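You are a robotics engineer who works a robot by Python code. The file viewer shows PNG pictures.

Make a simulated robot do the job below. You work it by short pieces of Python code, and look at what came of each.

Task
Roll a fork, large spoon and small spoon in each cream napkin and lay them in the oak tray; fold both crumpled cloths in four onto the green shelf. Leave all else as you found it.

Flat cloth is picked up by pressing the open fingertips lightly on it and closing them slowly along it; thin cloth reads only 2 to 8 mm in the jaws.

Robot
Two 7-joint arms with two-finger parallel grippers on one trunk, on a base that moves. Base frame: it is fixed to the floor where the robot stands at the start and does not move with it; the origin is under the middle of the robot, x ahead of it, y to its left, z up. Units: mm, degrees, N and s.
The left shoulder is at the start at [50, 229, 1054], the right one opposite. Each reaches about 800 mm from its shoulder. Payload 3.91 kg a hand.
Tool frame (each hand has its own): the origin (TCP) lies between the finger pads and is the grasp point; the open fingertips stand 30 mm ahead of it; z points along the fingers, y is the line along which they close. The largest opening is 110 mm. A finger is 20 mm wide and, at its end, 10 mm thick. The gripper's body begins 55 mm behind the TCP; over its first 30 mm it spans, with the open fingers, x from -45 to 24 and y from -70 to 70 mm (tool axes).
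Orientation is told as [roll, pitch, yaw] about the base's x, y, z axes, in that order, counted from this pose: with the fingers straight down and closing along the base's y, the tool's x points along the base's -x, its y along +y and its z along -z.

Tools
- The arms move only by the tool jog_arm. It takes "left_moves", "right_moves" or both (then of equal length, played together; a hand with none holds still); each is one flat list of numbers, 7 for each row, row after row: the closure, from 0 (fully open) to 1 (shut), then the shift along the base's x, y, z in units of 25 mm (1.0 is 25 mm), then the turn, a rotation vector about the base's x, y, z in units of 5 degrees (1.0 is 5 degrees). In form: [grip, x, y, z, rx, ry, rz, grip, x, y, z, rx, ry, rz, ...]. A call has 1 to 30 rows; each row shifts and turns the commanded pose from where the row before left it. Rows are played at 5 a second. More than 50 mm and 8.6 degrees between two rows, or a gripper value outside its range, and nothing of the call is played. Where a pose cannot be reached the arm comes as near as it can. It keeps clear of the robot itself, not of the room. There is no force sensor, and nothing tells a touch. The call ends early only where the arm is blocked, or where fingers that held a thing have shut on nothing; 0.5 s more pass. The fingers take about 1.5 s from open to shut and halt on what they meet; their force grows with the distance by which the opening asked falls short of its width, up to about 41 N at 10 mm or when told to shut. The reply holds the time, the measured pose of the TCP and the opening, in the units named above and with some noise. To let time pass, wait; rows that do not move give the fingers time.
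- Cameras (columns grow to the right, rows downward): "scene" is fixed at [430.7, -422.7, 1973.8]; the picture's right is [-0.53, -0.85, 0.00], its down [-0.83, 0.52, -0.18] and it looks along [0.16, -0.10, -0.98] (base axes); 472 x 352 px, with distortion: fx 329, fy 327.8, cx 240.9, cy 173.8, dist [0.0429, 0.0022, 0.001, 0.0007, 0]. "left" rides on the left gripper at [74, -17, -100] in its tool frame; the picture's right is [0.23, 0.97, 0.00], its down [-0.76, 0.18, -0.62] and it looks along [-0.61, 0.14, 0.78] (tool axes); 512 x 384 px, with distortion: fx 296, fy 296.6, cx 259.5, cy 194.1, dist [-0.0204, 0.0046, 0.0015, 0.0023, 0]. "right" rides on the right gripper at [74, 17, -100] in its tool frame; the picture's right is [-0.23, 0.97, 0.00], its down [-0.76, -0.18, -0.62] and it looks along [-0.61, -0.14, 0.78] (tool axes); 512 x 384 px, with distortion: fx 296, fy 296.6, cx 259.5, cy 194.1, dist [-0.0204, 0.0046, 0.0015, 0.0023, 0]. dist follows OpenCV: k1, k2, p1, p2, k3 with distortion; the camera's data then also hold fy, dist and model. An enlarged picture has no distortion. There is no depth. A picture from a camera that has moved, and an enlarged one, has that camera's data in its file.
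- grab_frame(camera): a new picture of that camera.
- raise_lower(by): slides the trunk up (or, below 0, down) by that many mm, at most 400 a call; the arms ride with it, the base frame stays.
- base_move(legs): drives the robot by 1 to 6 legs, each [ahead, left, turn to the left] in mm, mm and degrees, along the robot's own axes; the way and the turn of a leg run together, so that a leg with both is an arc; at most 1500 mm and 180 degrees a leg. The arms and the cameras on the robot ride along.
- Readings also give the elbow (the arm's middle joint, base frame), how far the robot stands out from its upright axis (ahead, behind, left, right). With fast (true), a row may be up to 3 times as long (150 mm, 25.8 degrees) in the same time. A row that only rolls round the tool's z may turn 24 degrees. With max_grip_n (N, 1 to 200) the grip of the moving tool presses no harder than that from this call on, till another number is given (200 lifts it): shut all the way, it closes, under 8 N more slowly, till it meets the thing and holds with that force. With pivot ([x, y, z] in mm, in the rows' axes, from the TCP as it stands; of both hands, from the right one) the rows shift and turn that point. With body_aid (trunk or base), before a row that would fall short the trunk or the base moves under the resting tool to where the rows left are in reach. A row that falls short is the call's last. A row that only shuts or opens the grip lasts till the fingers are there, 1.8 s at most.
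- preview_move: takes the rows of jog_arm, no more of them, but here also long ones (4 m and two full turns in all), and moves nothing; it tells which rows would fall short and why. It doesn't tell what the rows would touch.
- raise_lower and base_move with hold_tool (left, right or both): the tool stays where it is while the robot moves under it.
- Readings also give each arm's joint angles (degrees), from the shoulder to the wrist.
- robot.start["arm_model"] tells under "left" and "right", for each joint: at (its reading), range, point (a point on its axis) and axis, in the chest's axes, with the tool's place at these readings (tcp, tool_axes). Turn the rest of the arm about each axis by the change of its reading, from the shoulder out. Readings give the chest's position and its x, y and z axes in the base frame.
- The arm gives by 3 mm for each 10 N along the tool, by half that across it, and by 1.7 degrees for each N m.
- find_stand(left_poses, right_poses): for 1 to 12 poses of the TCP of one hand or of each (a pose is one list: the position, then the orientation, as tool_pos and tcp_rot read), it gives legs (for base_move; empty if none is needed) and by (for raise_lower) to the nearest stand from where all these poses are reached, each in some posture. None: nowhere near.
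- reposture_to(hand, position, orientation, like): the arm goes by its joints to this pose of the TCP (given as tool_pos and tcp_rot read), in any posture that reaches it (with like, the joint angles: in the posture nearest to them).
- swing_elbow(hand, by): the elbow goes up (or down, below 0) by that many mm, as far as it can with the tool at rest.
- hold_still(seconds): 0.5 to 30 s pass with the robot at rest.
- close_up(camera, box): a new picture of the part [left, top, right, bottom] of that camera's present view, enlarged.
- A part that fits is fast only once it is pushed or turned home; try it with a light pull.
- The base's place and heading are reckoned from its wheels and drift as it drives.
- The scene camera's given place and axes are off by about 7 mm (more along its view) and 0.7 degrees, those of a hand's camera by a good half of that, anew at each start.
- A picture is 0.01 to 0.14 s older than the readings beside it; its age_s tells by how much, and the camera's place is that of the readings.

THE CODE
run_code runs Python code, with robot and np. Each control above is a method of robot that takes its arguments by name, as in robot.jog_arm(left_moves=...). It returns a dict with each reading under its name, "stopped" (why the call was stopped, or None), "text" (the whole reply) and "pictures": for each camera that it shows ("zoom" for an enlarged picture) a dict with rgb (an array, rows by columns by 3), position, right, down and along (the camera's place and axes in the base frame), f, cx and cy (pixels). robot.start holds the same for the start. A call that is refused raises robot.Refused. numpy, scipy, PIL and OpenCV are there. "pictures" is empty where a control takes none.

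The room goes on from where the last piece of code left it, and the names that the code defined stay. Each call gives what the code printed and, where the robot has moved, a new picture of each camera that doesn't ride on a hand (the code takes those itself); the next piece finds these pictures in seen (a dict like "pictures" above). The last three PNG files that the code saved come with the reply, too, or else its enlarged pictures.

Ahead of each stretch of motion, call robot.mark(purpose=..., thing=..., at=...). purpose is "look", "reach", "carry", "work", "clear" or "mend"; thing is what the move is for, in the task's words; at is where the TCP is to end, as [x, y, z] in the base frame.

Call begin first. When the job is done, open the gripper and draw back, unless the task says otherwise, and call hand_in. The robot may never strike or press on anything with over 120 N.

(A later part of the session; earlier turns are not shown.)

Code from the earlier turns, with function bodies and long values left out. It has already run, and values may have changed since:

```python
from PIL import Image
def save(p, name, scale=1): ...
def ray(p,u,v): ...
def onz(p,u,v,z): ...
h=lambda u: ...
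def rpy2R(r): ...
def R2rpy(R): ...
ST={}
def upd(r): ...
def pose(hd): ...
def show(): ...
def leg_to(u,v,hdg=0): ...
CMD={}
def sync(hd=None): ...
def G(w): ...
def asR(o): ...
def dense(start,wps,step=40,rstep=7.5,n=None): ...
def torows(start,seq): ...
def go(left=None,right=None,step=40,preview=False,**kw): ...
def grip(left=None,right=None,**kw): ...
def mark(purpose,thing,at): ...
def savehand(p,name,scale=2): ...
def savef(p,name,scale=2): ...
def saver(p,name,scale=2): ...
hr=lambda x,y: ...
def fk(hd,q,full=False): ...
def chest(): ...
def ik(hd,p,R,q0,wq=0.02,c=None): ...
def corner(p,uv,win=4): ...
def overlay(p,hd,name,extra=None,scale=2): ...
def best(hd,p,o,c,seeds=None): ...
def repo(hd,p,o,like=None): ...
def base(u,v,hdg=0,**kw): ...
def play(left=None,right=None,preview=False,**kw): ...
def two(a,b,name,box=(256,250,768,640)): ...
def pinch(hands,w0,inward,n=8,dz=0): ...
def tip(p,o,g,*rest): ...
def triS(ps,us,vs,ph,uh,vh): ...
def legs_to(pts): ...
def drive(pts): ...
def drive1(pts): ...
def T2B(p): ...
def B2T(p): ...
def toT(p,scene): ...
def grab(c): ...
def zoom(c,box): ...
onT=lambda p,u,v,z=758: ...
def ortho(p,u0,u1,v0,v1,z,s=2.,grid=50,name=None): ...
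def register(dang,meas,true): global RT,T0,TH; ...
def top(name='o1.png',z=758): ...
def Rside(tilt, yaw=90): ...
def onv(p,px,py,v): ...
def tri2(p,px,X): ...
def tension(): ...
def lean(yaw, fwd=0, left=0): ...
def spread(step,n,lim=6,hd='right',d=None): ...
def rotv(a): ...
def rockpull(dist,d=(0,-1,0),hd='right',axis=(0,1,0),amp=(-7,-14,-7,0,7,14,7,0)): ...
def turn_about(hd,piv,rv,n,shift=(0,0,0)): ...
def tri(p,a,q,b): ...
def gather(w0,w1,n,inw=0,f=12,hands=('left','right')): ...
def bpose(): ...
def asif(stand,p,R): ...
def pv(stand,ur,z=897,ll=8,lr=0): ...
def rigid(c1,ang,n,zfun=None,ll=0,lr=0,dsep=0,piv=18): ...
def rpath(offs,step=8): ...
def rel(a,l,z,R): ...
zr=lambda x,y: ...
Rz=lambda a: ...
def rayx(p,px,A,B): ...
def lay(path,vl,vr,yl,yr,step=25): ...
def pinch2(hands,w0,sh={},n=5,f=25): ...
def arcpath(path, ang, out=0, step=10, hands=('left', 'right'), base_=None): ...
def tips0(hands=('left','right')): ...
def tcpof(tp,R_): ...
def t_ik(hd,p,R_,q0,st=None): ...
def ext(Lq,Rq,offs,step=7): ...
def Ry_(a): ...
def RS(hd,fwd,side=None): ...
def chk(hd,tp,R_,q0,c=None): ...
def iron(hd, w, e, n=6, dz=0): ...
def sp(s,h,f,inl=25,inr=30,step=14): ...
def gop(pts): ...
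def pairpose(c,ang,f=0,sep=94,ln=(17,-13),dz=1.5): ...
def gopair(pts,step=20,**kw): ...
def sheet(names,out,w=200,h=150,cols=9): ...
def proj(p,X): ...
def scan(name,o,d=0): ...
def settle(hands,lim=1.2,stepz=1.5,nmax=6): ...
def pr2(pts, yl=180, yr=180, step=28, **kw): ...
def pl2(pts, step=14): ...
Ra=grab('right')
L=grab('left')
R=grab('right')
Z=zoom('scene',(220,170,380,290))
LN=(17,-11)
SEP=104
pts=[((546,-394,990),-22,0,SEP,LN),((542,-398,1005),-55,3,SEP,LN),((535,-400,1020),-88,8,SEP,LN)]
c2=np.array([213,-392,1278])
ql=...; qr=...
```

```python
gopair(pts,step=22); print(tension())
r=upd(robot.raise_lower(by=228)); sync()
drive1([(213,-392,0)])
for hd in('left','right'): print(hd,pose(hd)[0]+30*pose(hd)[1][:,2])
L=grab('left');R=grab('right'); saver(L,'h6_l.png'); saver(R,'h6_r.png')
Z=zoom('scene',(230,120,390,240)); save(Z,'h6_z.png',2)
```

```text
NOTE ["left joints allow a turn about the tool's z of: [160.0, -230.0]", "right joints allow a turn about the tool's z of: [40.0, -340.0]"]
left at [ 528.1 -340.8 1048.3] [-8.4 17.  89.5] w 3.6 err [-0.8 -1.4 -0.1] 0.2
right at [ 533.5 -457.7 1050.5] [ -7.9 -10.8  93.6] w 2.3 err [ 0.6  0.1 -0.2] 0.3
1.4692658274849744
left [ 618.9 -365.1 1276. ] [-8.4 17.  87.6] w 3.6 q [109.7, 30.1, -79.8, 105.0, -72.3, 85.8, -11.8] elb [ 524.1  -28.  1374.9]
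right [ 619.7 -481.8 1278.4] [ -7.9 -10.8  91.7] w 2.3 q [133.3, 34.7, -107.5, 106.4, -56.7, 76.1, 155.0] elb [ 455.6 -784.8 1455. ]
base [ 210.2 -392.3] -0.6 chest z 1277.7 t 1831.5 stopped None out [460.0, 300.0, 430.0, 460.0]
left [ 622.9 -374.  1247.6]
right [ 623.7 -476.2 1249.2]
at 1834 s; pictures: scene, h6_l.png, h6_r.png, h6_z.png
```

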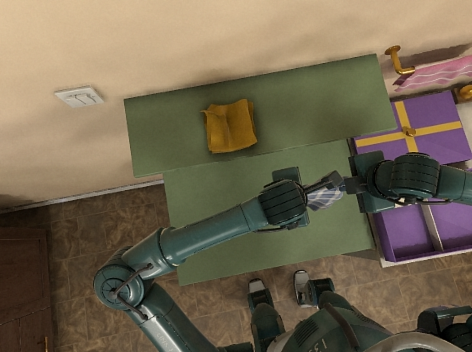

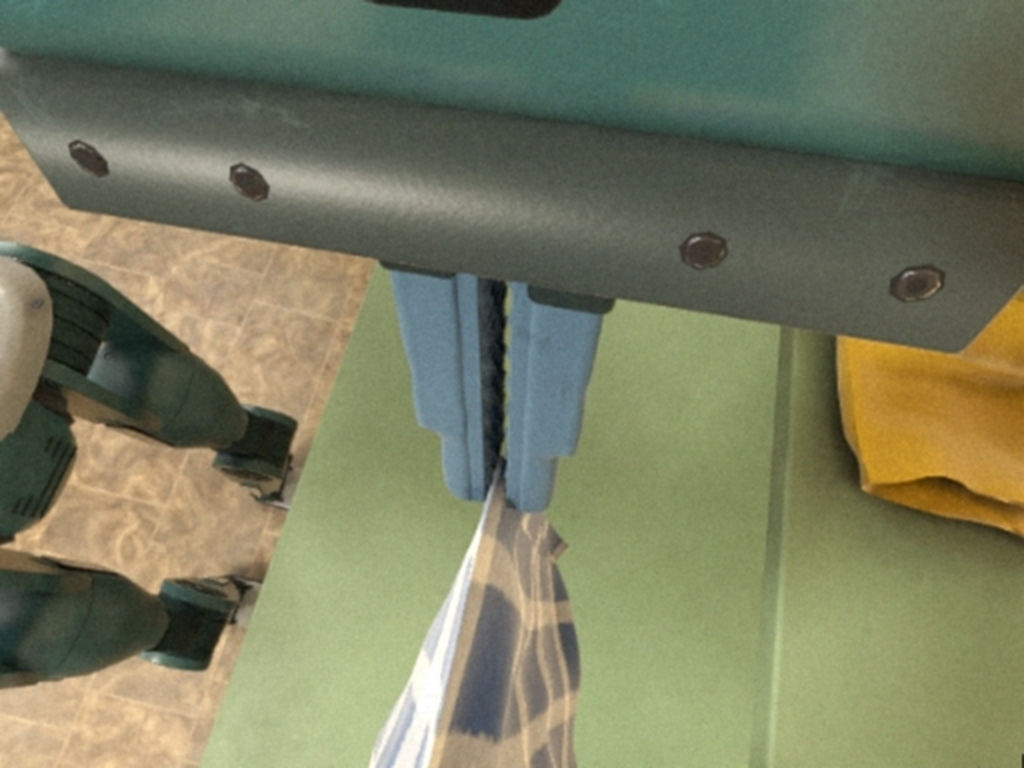

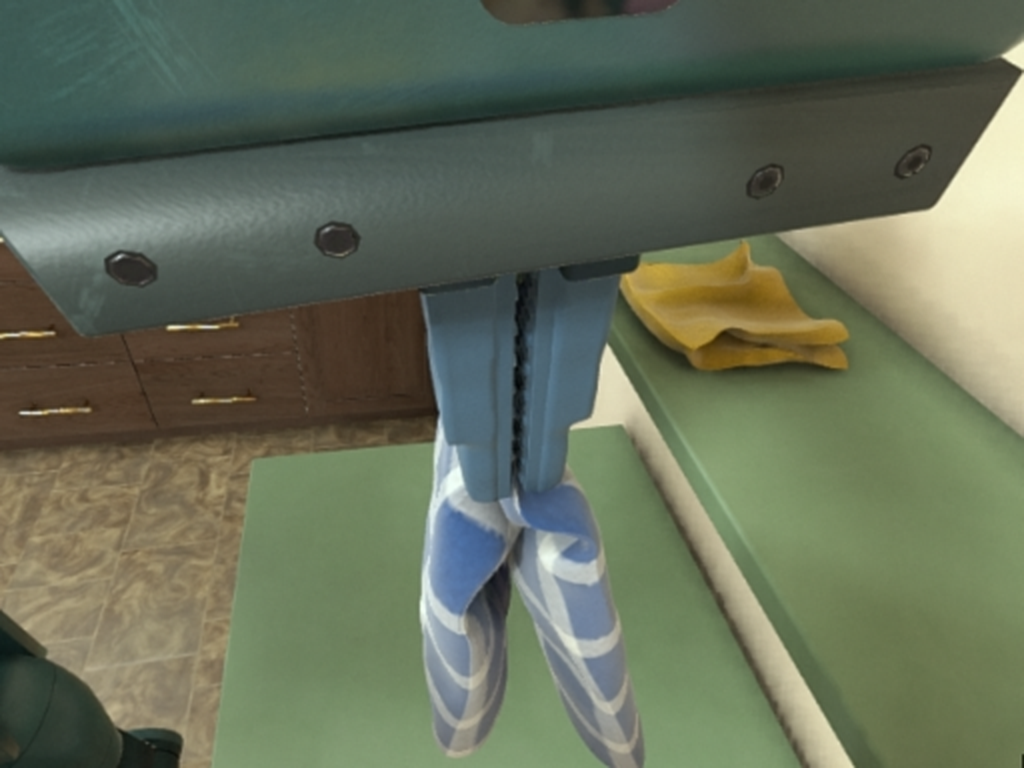

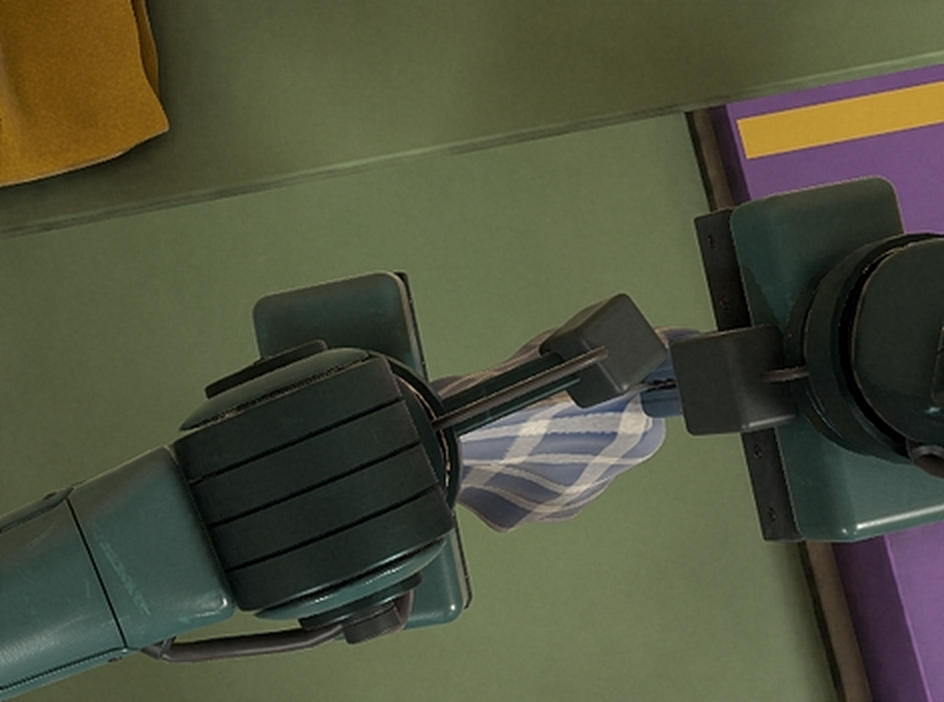

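```python
ZR=zoom('right',(0,0,220,270)); 
a=ortho(R,700,1000,-620,-100,1141,1.8,grid=20); b=ortho(L,700,1000,-620,-100,1141,1.8,grid=20)
S=grab('scene'); Z=zoom('scene',(190,40,410,205)); c=ortho(Z,700,1000,-620,-100,1141,1.8,grid=20)
Image.fromarray(a).save('h7_a.png');Image.fromarray(b).save('h7_b.png');Image.fromarray(c).save('h7_c.png')
print([onT(R,*hr(*q),1141) for q in [(780,237),(1020,440),(660,408),(760,565),(878,760)]],[onT(L,*hr(*q),1141) for q in [(793,335),(772,760)]])
```

```text
[array([ 975.3, -142.2, 1141. ]), array([ 967.8, -407.7, 1141. ]), array([ 755.7, -351.8, 1141. ]), array([ 757. , -456.9, 1141. ]), array([ 755.9, -536.1, 1141. ])] [array([ 751.8, -253.6, 1141. ]), array([ 753.3, -437.9, 1141. ])]
at 1834 s; pictures: h7_a.png, h7_b.png, h7_c.png
```

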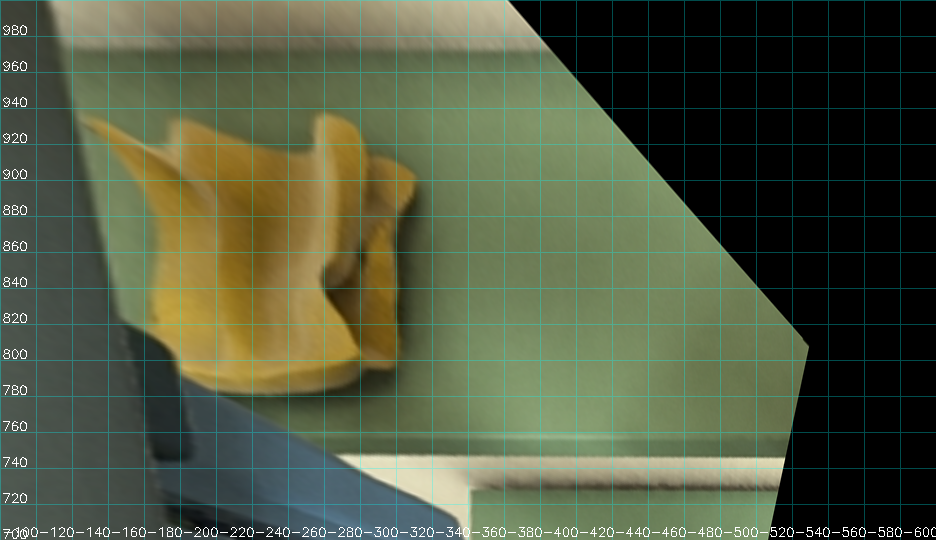

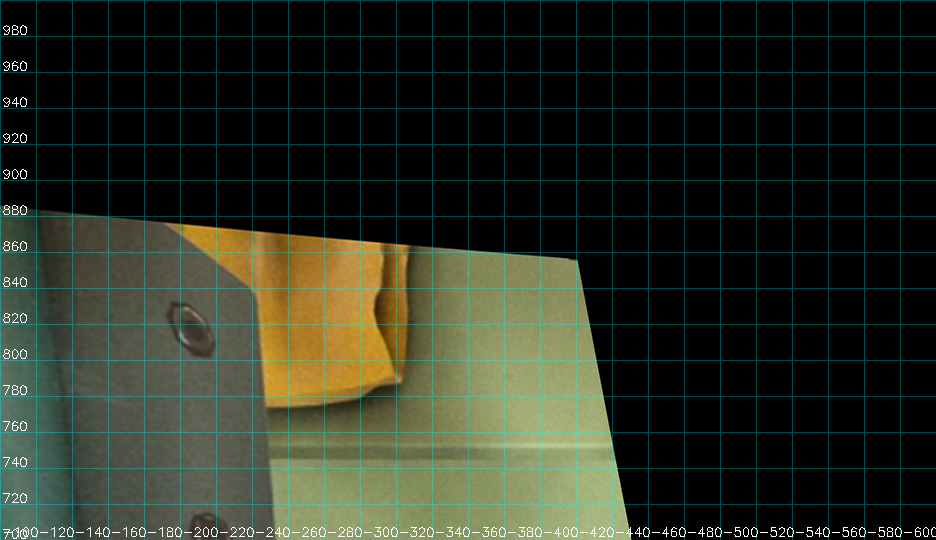

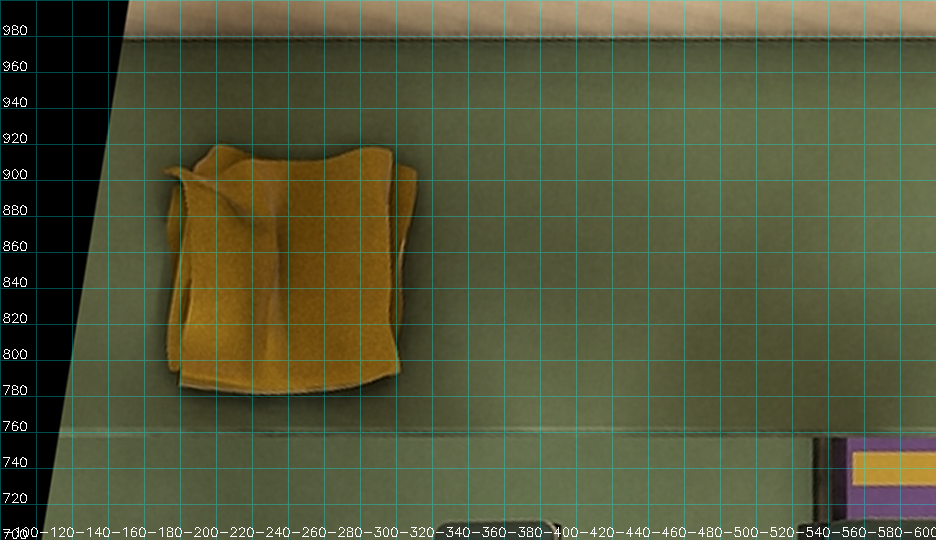

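```python
SEP=103
gopair([((700,-440,1248),-90,15,SEP,LN),((780,-445,1228),-90,24,SEP,LN),((855,-445,1196),-90,31,SEP,LN),((915,-445,1173),-90,34,SEP,LN)],step=18)
print(tension())
L=grab('left');R=grab('right'); saver(L,'h8_l.png'); saver(R,'h8_r.png')
Z=zoom('scene',(240,50,390,162)); save(Z,'h8_z.png',2)
```

```text
NOTE ["left joints allow a turn about the tool's z of: [120.0, -220.0]", "right joints allow a turn about the tool's z of: [40.0, -300.0]"]
left at [ 900.  -385.  1196.3] [-35.2  14.   80.5] w 3.6 err [ 1.1 -0.3 -0.5] 0.2
right at [ 898.5 -502.  1199.2] [-34.5  -9.2  96.1] w 2.3 err [-0.   0.2  0.3] 0.1
0.48492418342455224
at 1838 s; pictures: scene, h8_l.png, h8_r.png, h8_z.png
```

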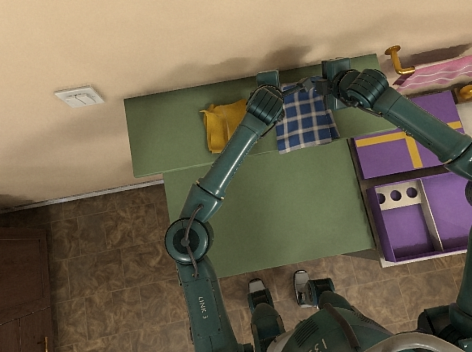

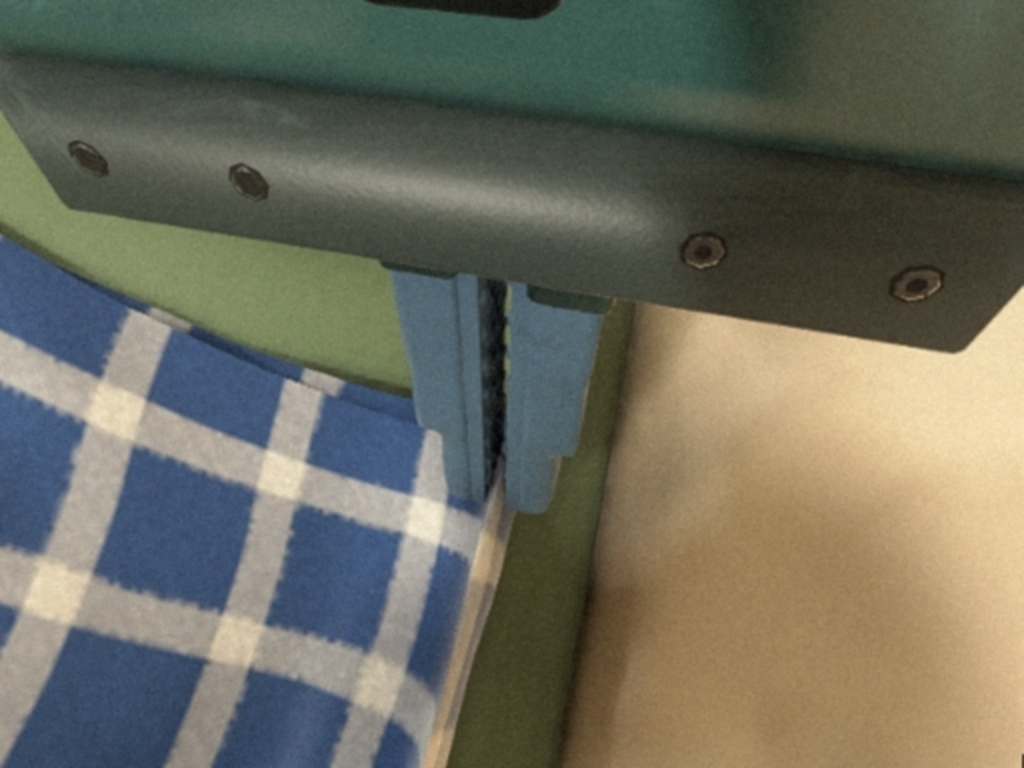

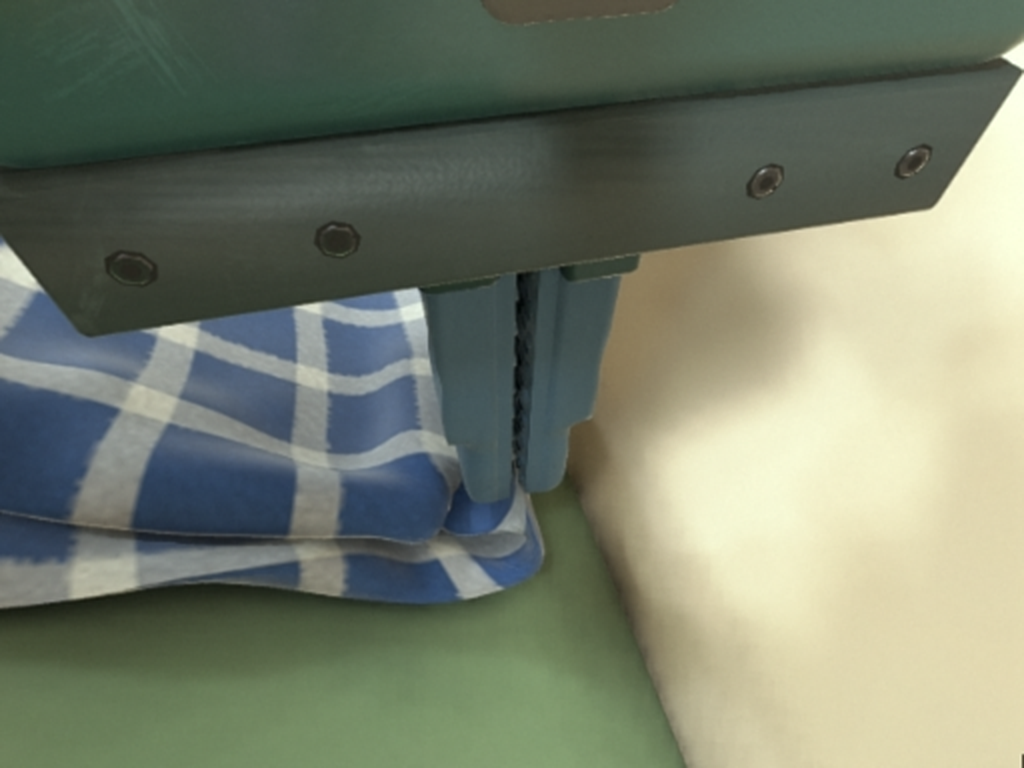

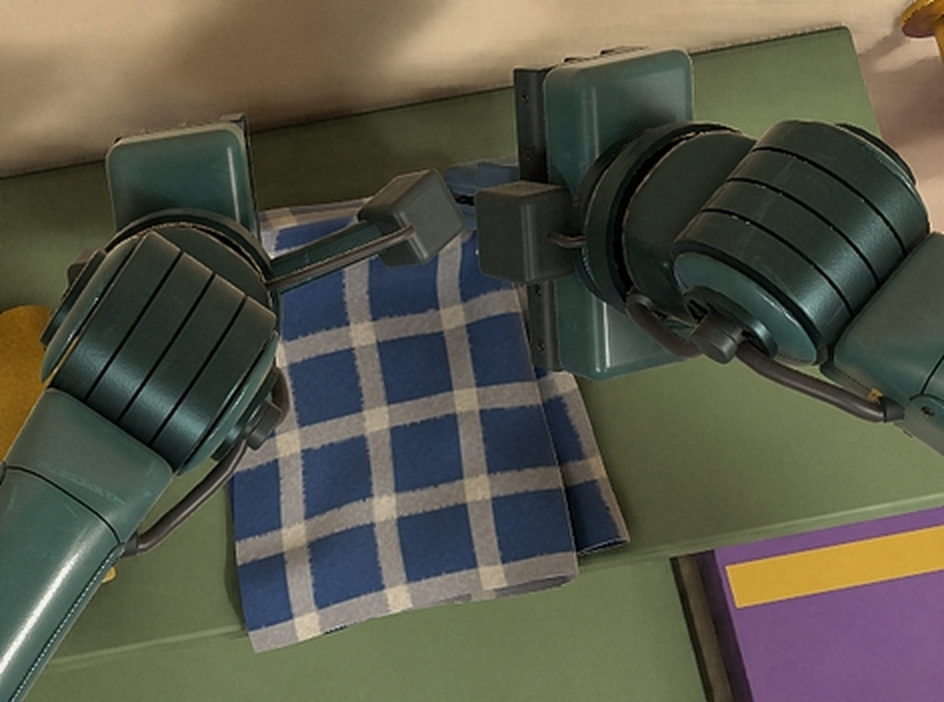

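```python
ortho(Z,720,1000,-580,-320,1148,3,grid=20,name='h9_o.png')
print('wall R',[onT(R,*hr(*q),1141) for q in [(580,490),(685,760)]],'wall L',[onT(L,*hr(*q),1141) for q in [(635,315),(565,760)]])
for z in (1135,1147): print(z,[onT(R,*hr(*q),z)[0].round() for q in [(580,490),(685,760)]],[onT(L,*hr(*q),z)[0].round() for q in [(635,315),(565,760)]])
for hd in('left','right'): print(hd,pose(hd)[0]+30*pose(hd)[1][:,2])
```

```text
wall R [array([ 980.2, -461. , 1141. ]), array([ 977.5, -553.6, 1141. ])] wall L [array([ 974.3, -311.6, 1141. ]), array([ 975.5, -462.7, 1141. ])]
1135 [np.float64(988.0), np.float64(985.0)] [np.float64(979.0), np.float64(980.0)]
1147 [np.float64(973.0), np.float64(970.0)] [np.float64(970.0), np.float64(971.0)]
left [ 916.1 -393.7 1172.5]
right [ 915.  -496.3 1174.8]
at 1838 s; pictures: h9_o.png
```

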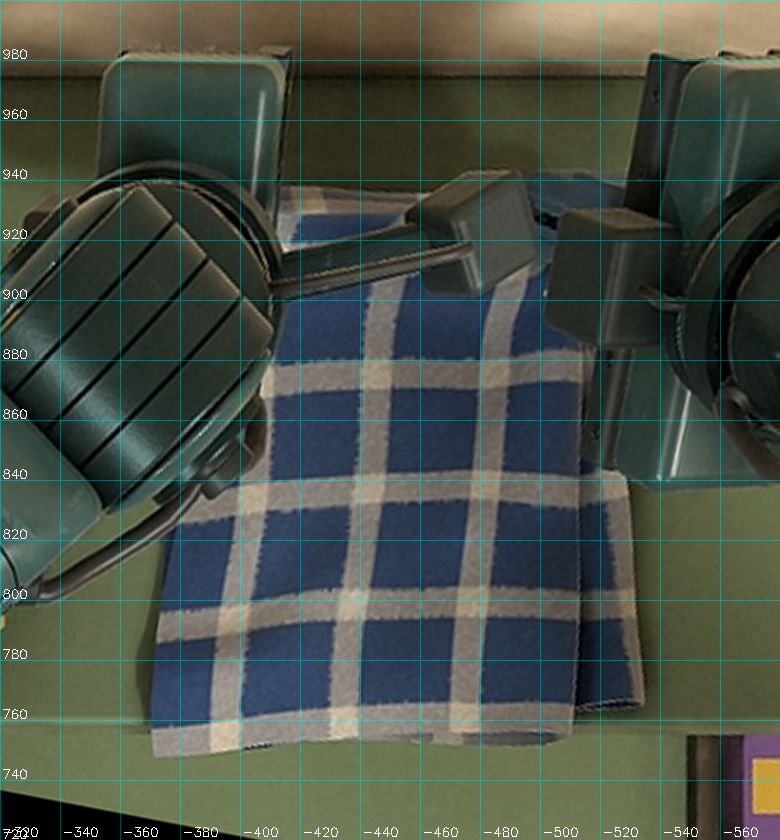

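```python
gopair([((930,-445,1165),-90,34,SEP,LN),((940,-445,1160),-90,34,SEP,LN)],step=7)
print(tension())
L=grab('left');R=grab('right'); saver(L,'i1_l.png'); saver(R,'i1_r.png')
Z=zoom('scene',(240,50,390,162)); ortho(Z,720,1000,-580,-320,1148,3,grid=20,name='i1_o.png');
```

```text
NOTE ["left joints allow a turn about the tool's z of: [110.0, -230.0]", "right joints allow a turn about the tool's z of: [50.0, -290.0]"]
left at [ 925.5 -385.1 1183.5] [-35.2  14.   80.5] w 3.6 err [ 1.5 -0.4 -0.3] 0.2
right at [ 923.8 -502.  1186.1] [-34.5  -9.2  96. ] w 2.3 err [0.3 0.2 0.2] 0.2
0.6157931488846116
at 1840 s; pictures: scene, i1_l.png, i1_r.png, i1_o.png
```

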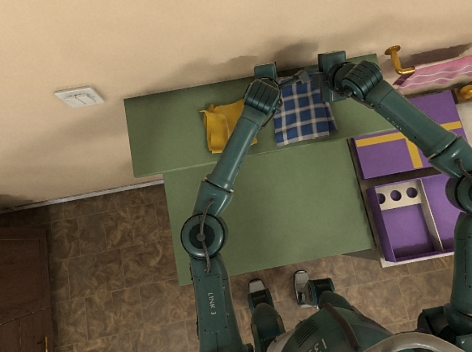

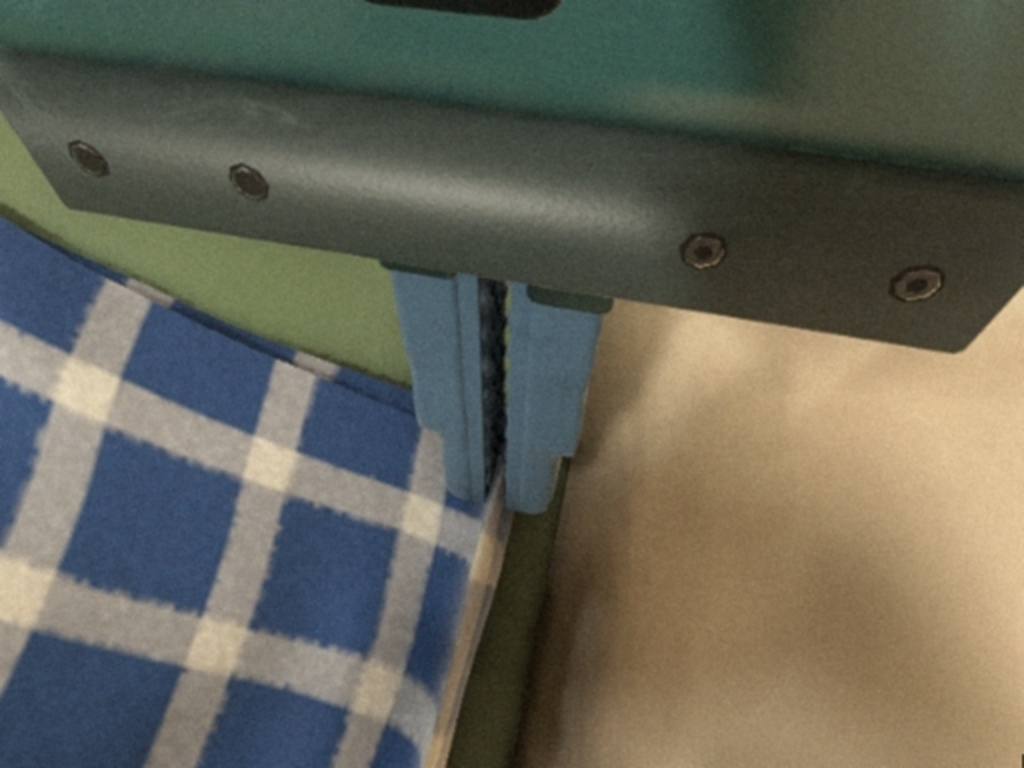

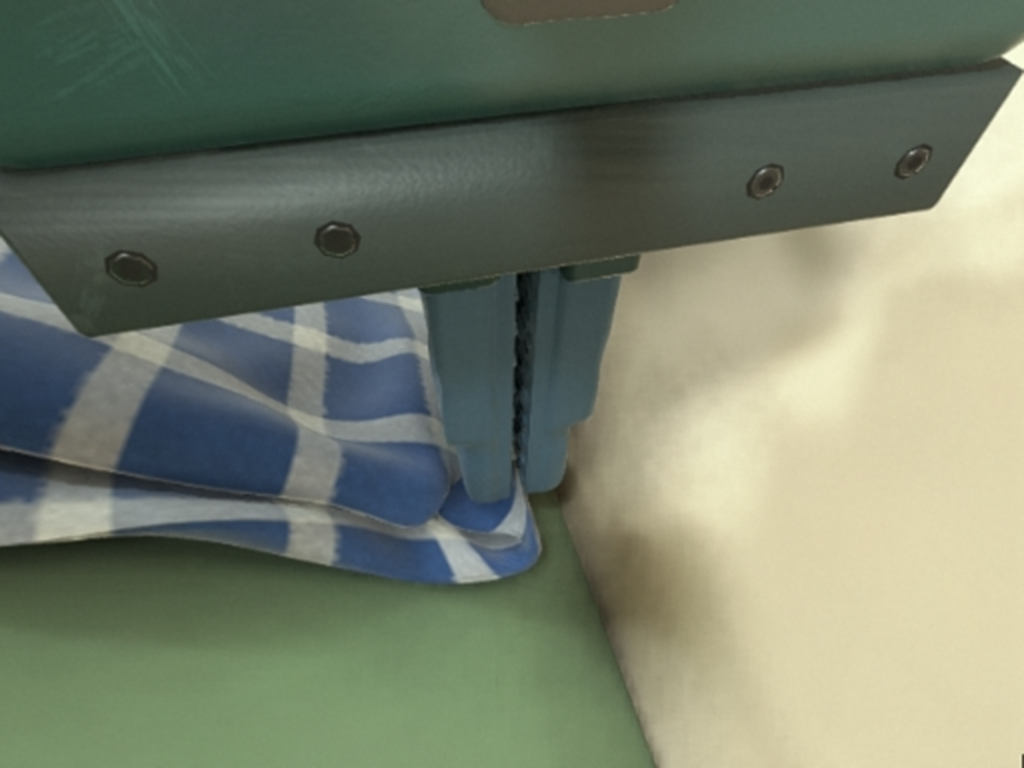

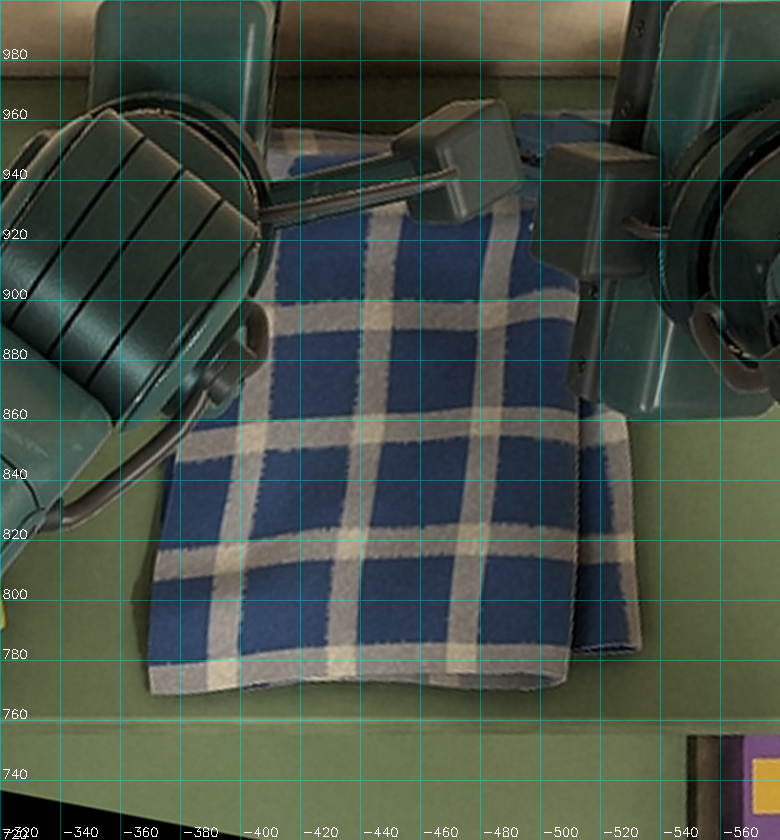

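```python
mark('clear','blue checked cloth on the green shelf',(860,-445,1260))
seq={}
for hd in('left','right'):
    p,R_,g=CMD[hd]; y=R_[:,1]*np.sign(R_[2,1])
    seq[hd]=[(p+y*2.0*(i+1),R_,G(3+5*(i+1))) for i in range(3)]+[(p+y*6,R_,G(18))]*2
play(**seq)
L=grab('left');R=grab('right');two(L,R,'i2_h0.png')
seq={}
for hd,sg in(('left',1),('right',-1)):
    p,R_,g=CMD[hd]
    seq[hd]=[(p+[-10,sg*3,24],R_,G(19),9),(p+[-40,sg*45,70],R_,G(20),22)]
go(**seq)
L=grab('left');R=grab('right'); saver(L,'i2_l.png'); saver(R,'i2_r.png')
Z=zoom('scene',(240,50,390,162)); ortho(Z,720,1000,-580,-320,1148,3,grid=20,name='i2_o.png');
```

```text
NOTE ["left joints allow a turn about the tool's z of: [110.0, -230.0]", "right joints allow a turn about the tool's z of: [50.0, -290.0]"]
left at [ 930.5 -384.3 1187.3] [-35.2  14.   80.5] w 17.5 err [1.6 0.4 0.2] 0.2
right at [ 928.7 -502.1 1189.3] [-34.4  -9.2  96. ] w 18.2 err [0.2 0.1 0. ] 0.2
NOTE ["left joints allow a turn about the tool's z of: [120.0, -220.0]", "right joints allow a turn about the tool's z of: [50.0, -290.0]"]
left at [ 890.2 -339.1 1256.5] [-35.1  14.   80.3] w 20.5 err [ 1.3  0.7 -0.6] 0.1
right at [ 888.9 -547.8 1260.5] [-34.5  -9.2  95.9] w 21.1 err [ 0.4 -0.6  1.2] 0.3
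at 1844 s; pictures: scene, i2_l.png, i2_r.png, i2_o.png
```

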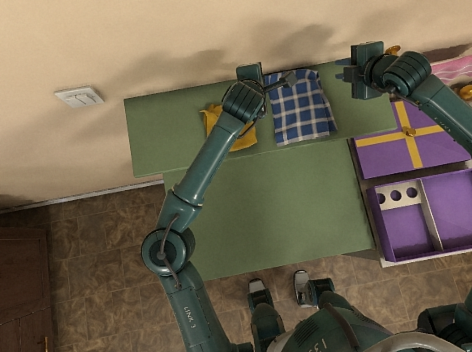

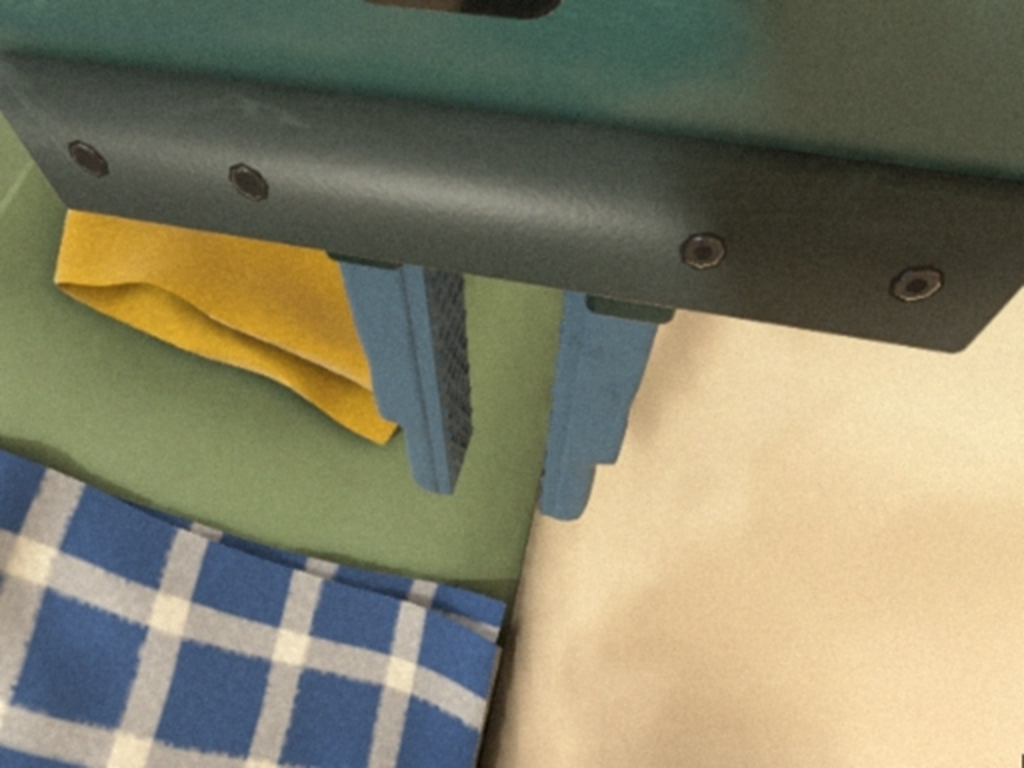

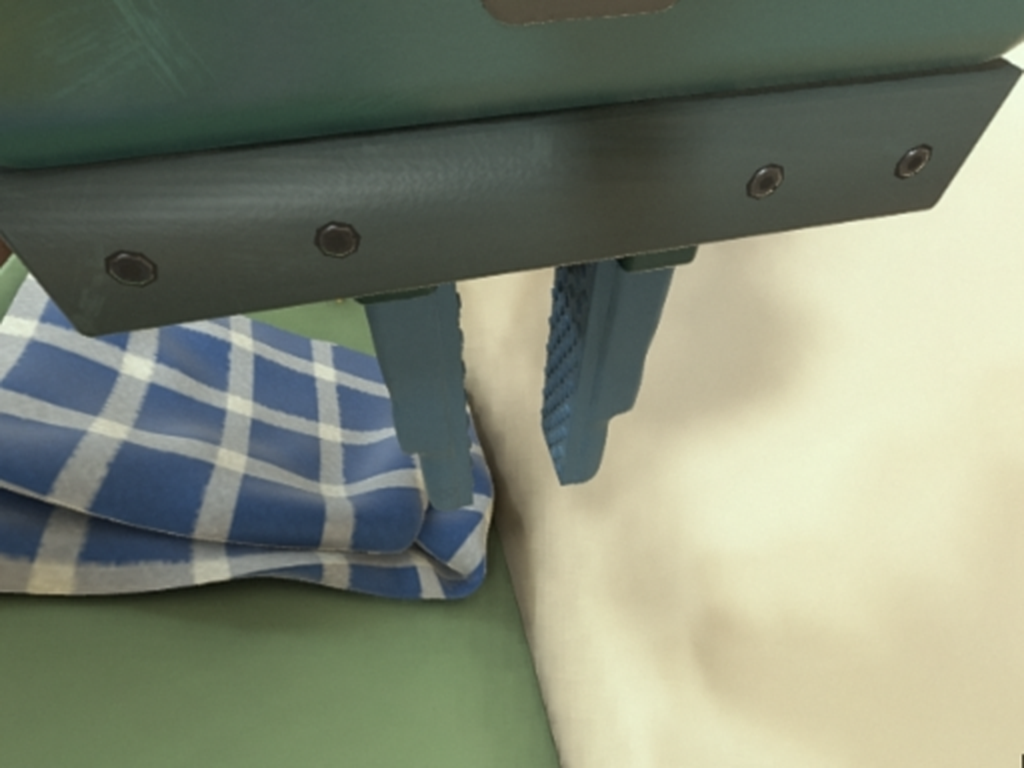

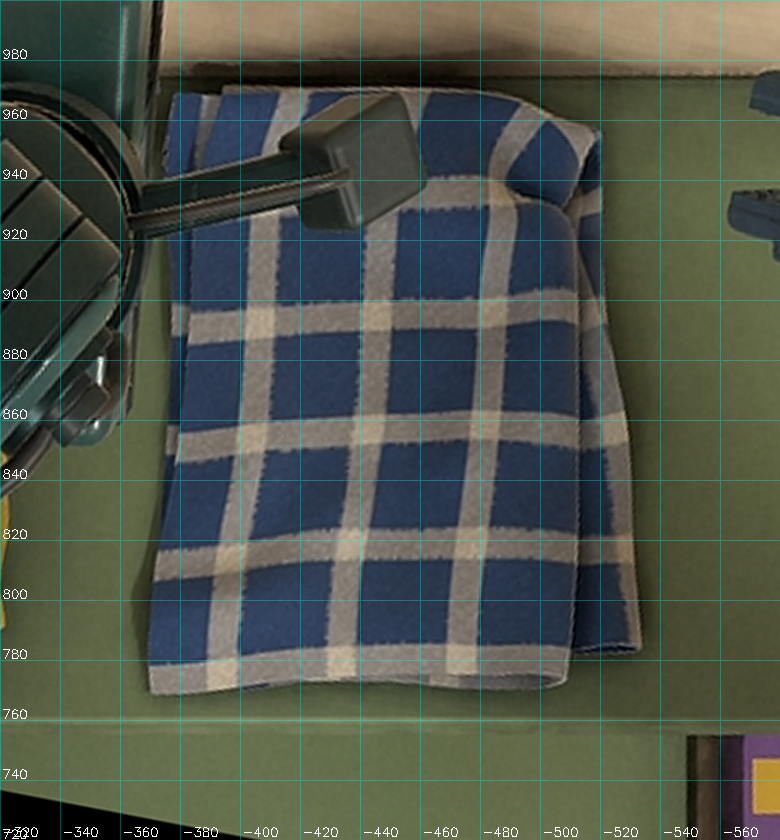

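```python
a,b=pairpose((0,0,0),-90,30,SEP,(8,-11))
mark('clear','both folded cloths on the green shelf',(740,-420,1270))
go(left=[tip((840,-300,1245),a[1],G(14),30)],right=[tip((800,-570,1250),pairpose((0,0,0),-90,24,SEP,(8,-11))[1][1],G(60),35),tip((670,-570,1240),pairpose((0,0,0),-90,14,SEP,(8,-14))[1][1],G(100),35)])
L=grab('left');R=grab('right'); saver(R,'i3_r.png')
def boxat(p,X,w):
    x,y,_=proj(p,X); return (max(0,x-w),max(0,y-w*.75),min(512,x+w),min(384,y+w*.75))
ZR=zoom('right',boxat(R,(845,-260,1150),70)); saver(ZR,'i3_zr.png',2)
saver(L,'i3_l.png')
```

```text
NOTE ["left joints allow a turn about the tool's z of: [130.0, -210.0]", "right joints allow a turn about the tool's z of: [30.0, -320.0]"]
left at [ 825.8 -295.7 1269.8] [-30.4   7.1  86.1] w 14.5 err [ 0.7  0.1 -0.9] 0.3
right at [ 663.3 -578.2 1269.4] [-14.6 -13.5  93.6] w 100.0 err [ 0.3 -1.   1.2] 0.2
at 1846 s; pictures: scene, i3_r.png, i3_zr.png, i3_l.png
```

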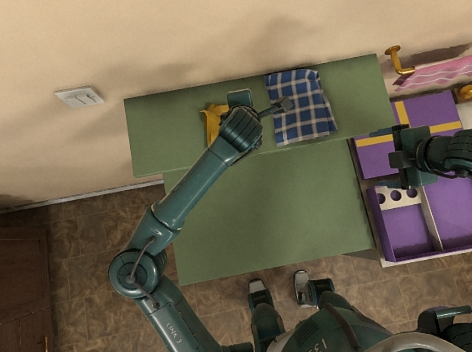

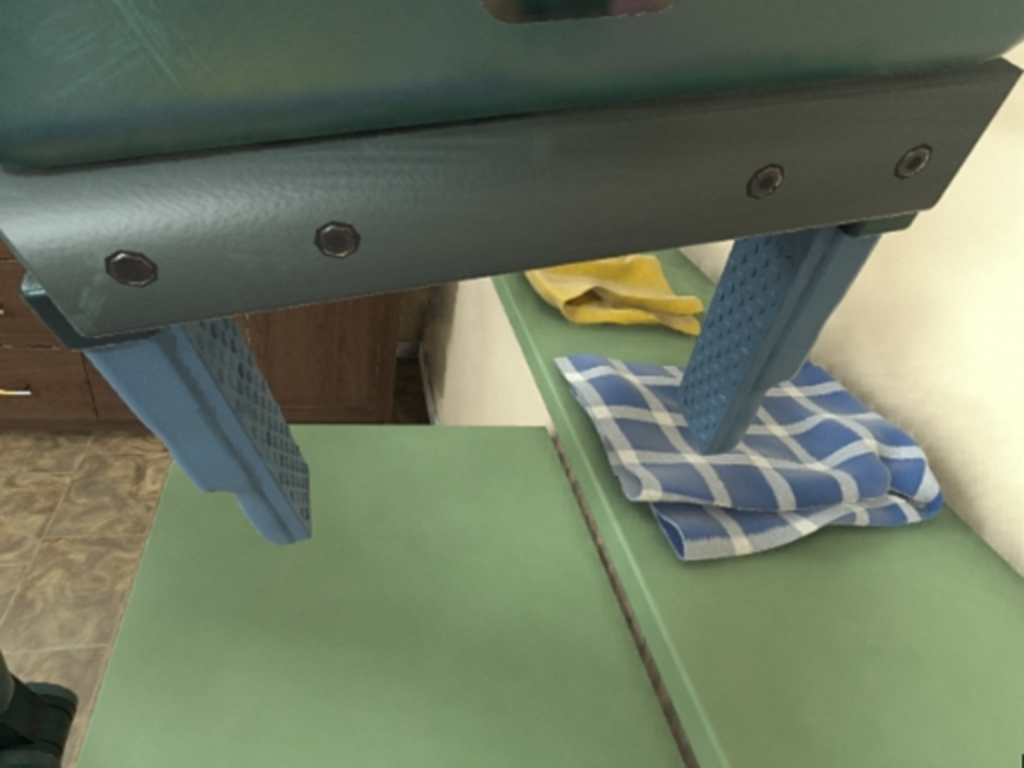

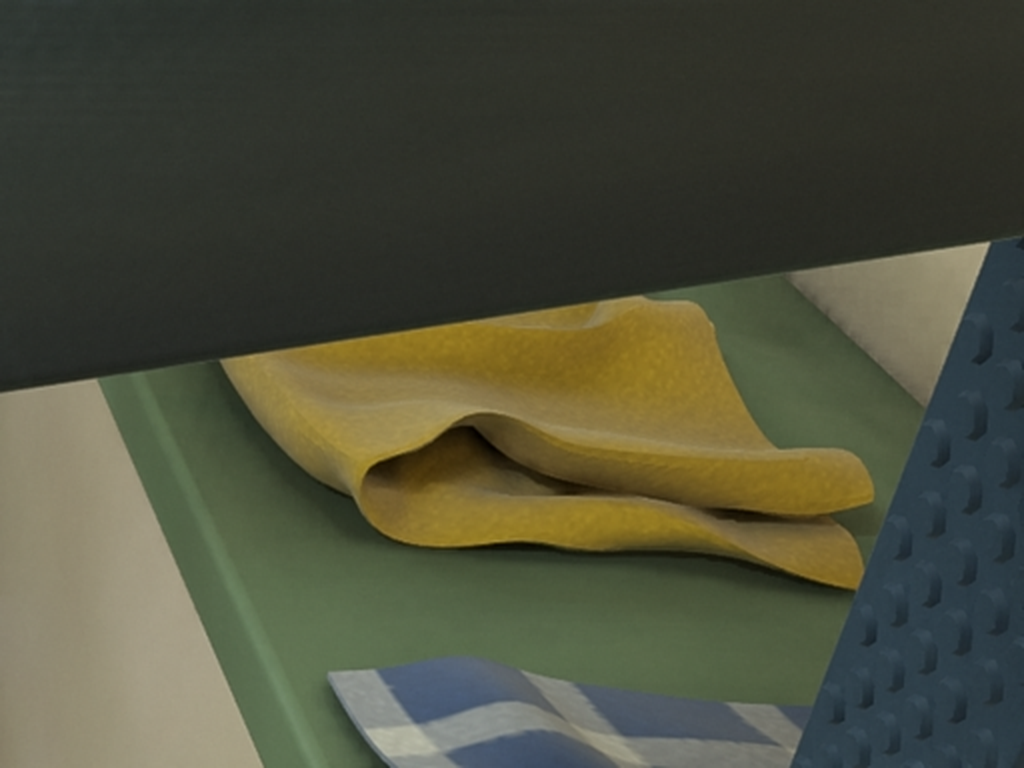

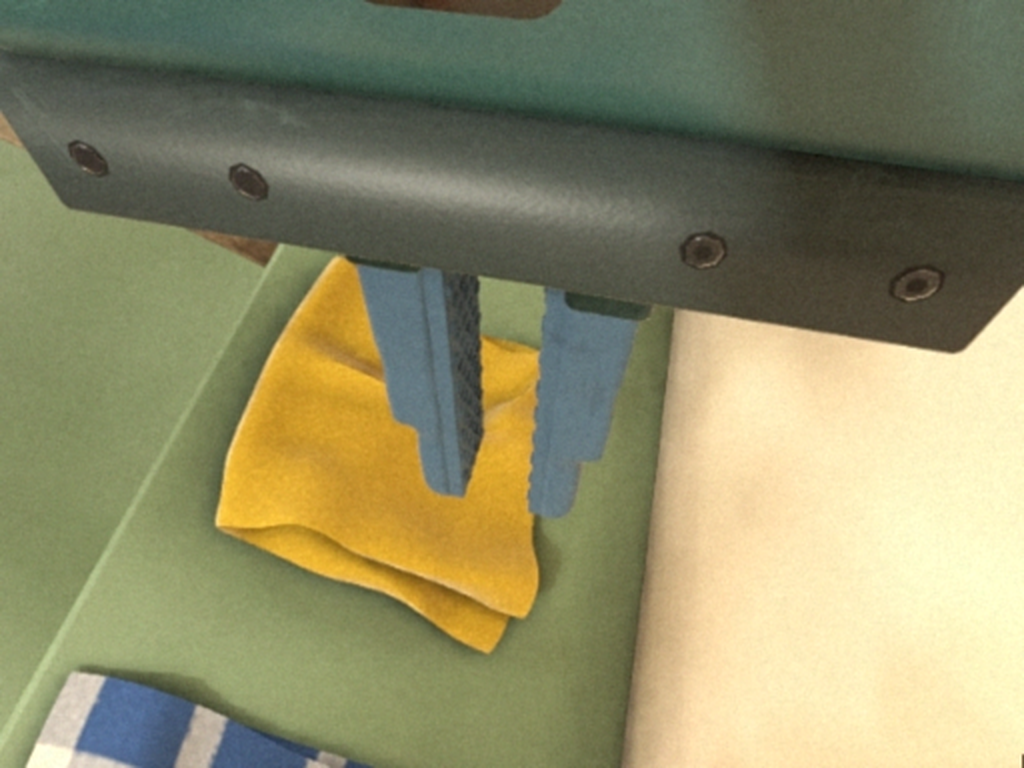

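```python
for k in ['ZTR','ZA','ZB','ZC','Za','Zb','Zr','Zl','Zq','Z2','Z3','ZRa','ZRb','ZLa','R29','L25','L24']:
    p=globals()[k]; print(k,np.round(p['position']),np.round(p['along'],2),round(p['f']))
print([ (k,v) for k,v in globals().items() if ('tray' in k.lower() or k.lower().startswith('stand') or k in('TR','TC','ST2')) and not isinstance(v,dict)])
sheet(['d4_b.png','d4_c.png','d4_g.png','d4_h.png'],'sheet3.png',512,384,2)
```

```text
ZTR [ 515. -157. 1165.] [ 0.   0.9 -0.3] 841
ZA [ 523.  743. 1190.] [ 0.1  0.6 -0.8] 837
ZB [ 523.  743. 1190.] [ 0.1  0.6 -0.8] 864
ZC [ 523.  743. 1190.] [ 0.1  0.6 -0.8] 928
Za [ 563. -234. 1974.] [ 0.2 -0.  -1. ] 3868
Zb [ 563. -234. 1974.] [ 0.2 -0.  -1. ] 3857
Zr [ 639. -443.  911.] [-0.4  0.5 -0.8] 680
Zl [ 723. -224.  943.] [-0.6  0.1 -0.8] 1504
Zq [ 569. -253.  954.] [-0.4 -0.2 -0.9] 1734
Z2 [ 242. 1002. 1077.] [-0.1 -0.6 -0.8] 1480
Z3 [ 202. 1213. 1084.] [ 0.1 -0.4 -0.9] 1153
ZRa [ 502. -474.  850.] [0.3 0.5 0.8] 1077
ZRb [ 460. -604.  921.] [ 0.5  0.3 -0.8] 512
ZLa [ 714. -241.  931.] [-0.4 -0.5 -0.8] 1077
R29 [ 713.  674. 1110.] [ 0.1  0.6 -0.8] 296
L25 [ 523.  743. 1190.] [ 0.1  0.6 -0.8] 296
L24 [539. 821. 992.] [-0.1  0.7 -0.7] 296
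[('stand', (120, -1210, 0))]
at 1846 s; pictures: sheet3.png
```

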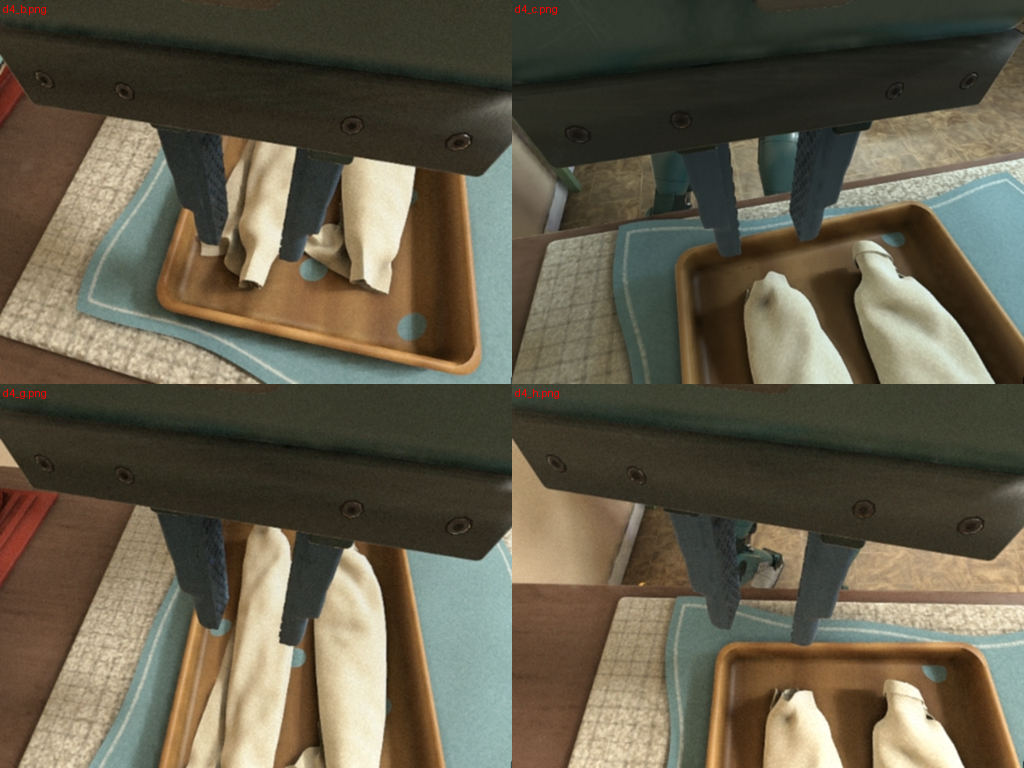

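```python
mark('clear','hands clear of the shelf and the folded cloths',(590,-330,1310))
Rr=Rz(-76)@lean(180,-36)
Rl=pairpose((0,0,0),-70,12,SEP,(5,-11))[0][1]
kw=dict(left=[tip((720,-220,1275),pairpose((0,0,0),-82,22,SEP,(6,-11))[0][1],G(60),35),tip((600,-130,1290),Rl,0.0,35)],right=[tip((600,-560,1275),Rr,0.0,30)])
go(**kw)
show()
R=grab('right'); saver(R,'i4_r.png'); print(proj(R,(200,1000,890)))
ZR=zoom('right',boxat(R,(200,1020,890),45)); saver(ZR,'i4_zr.png',2)
Z=zoom('scene',(180,45,360,180)); save(Z,'i4_z.png',2)
```

```text
NOTE ["left joints allow a turn about the tool's z of: [160.0, -190.0]", "right joints allow a turn about the tool's z of: [70.0, -310.0]"]
left at [ 594.4 -130.2 1318.7] [-11.7   4.9 109. ] w 109.9 err [ 1.1 -0.5 -0.5] 0.3
right at [ 604.3 -577.7 1299.1] [  0.  -36.  104.2] w 109.9 err [ 0.1 -0.6 -0.2] 0.2
left [ 594.4 -130.2 1318.7] [-11.7   4.9 109. ] w 109.9 q [122.2, 61.2, -82.9, 113.2, -70.7, 107.5, -14.3] elb [ 404.8   96.8 1369.2]
right [ 604.3 -577.7 1299.1] [  0.  -36.  104.2] w 109.9 q [124.5, 57.7, -102.1, 101.8, -37.8, 84.1, 122.1] elb [ 410.1 -875.3 1377.9]
base [ 210.3 -392.4] -0.6 chest z 1278.0 t 1849.1 stopped None out [470.0, 300.0, 560.0, 550.0]
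(np.float64(301.19554277293), np.float64(196.46075124585124), np.float64(1786.161104806678))
at 1849 s; pictures: scene, i4_r.png, i4_zr.png, i4_z.png
```

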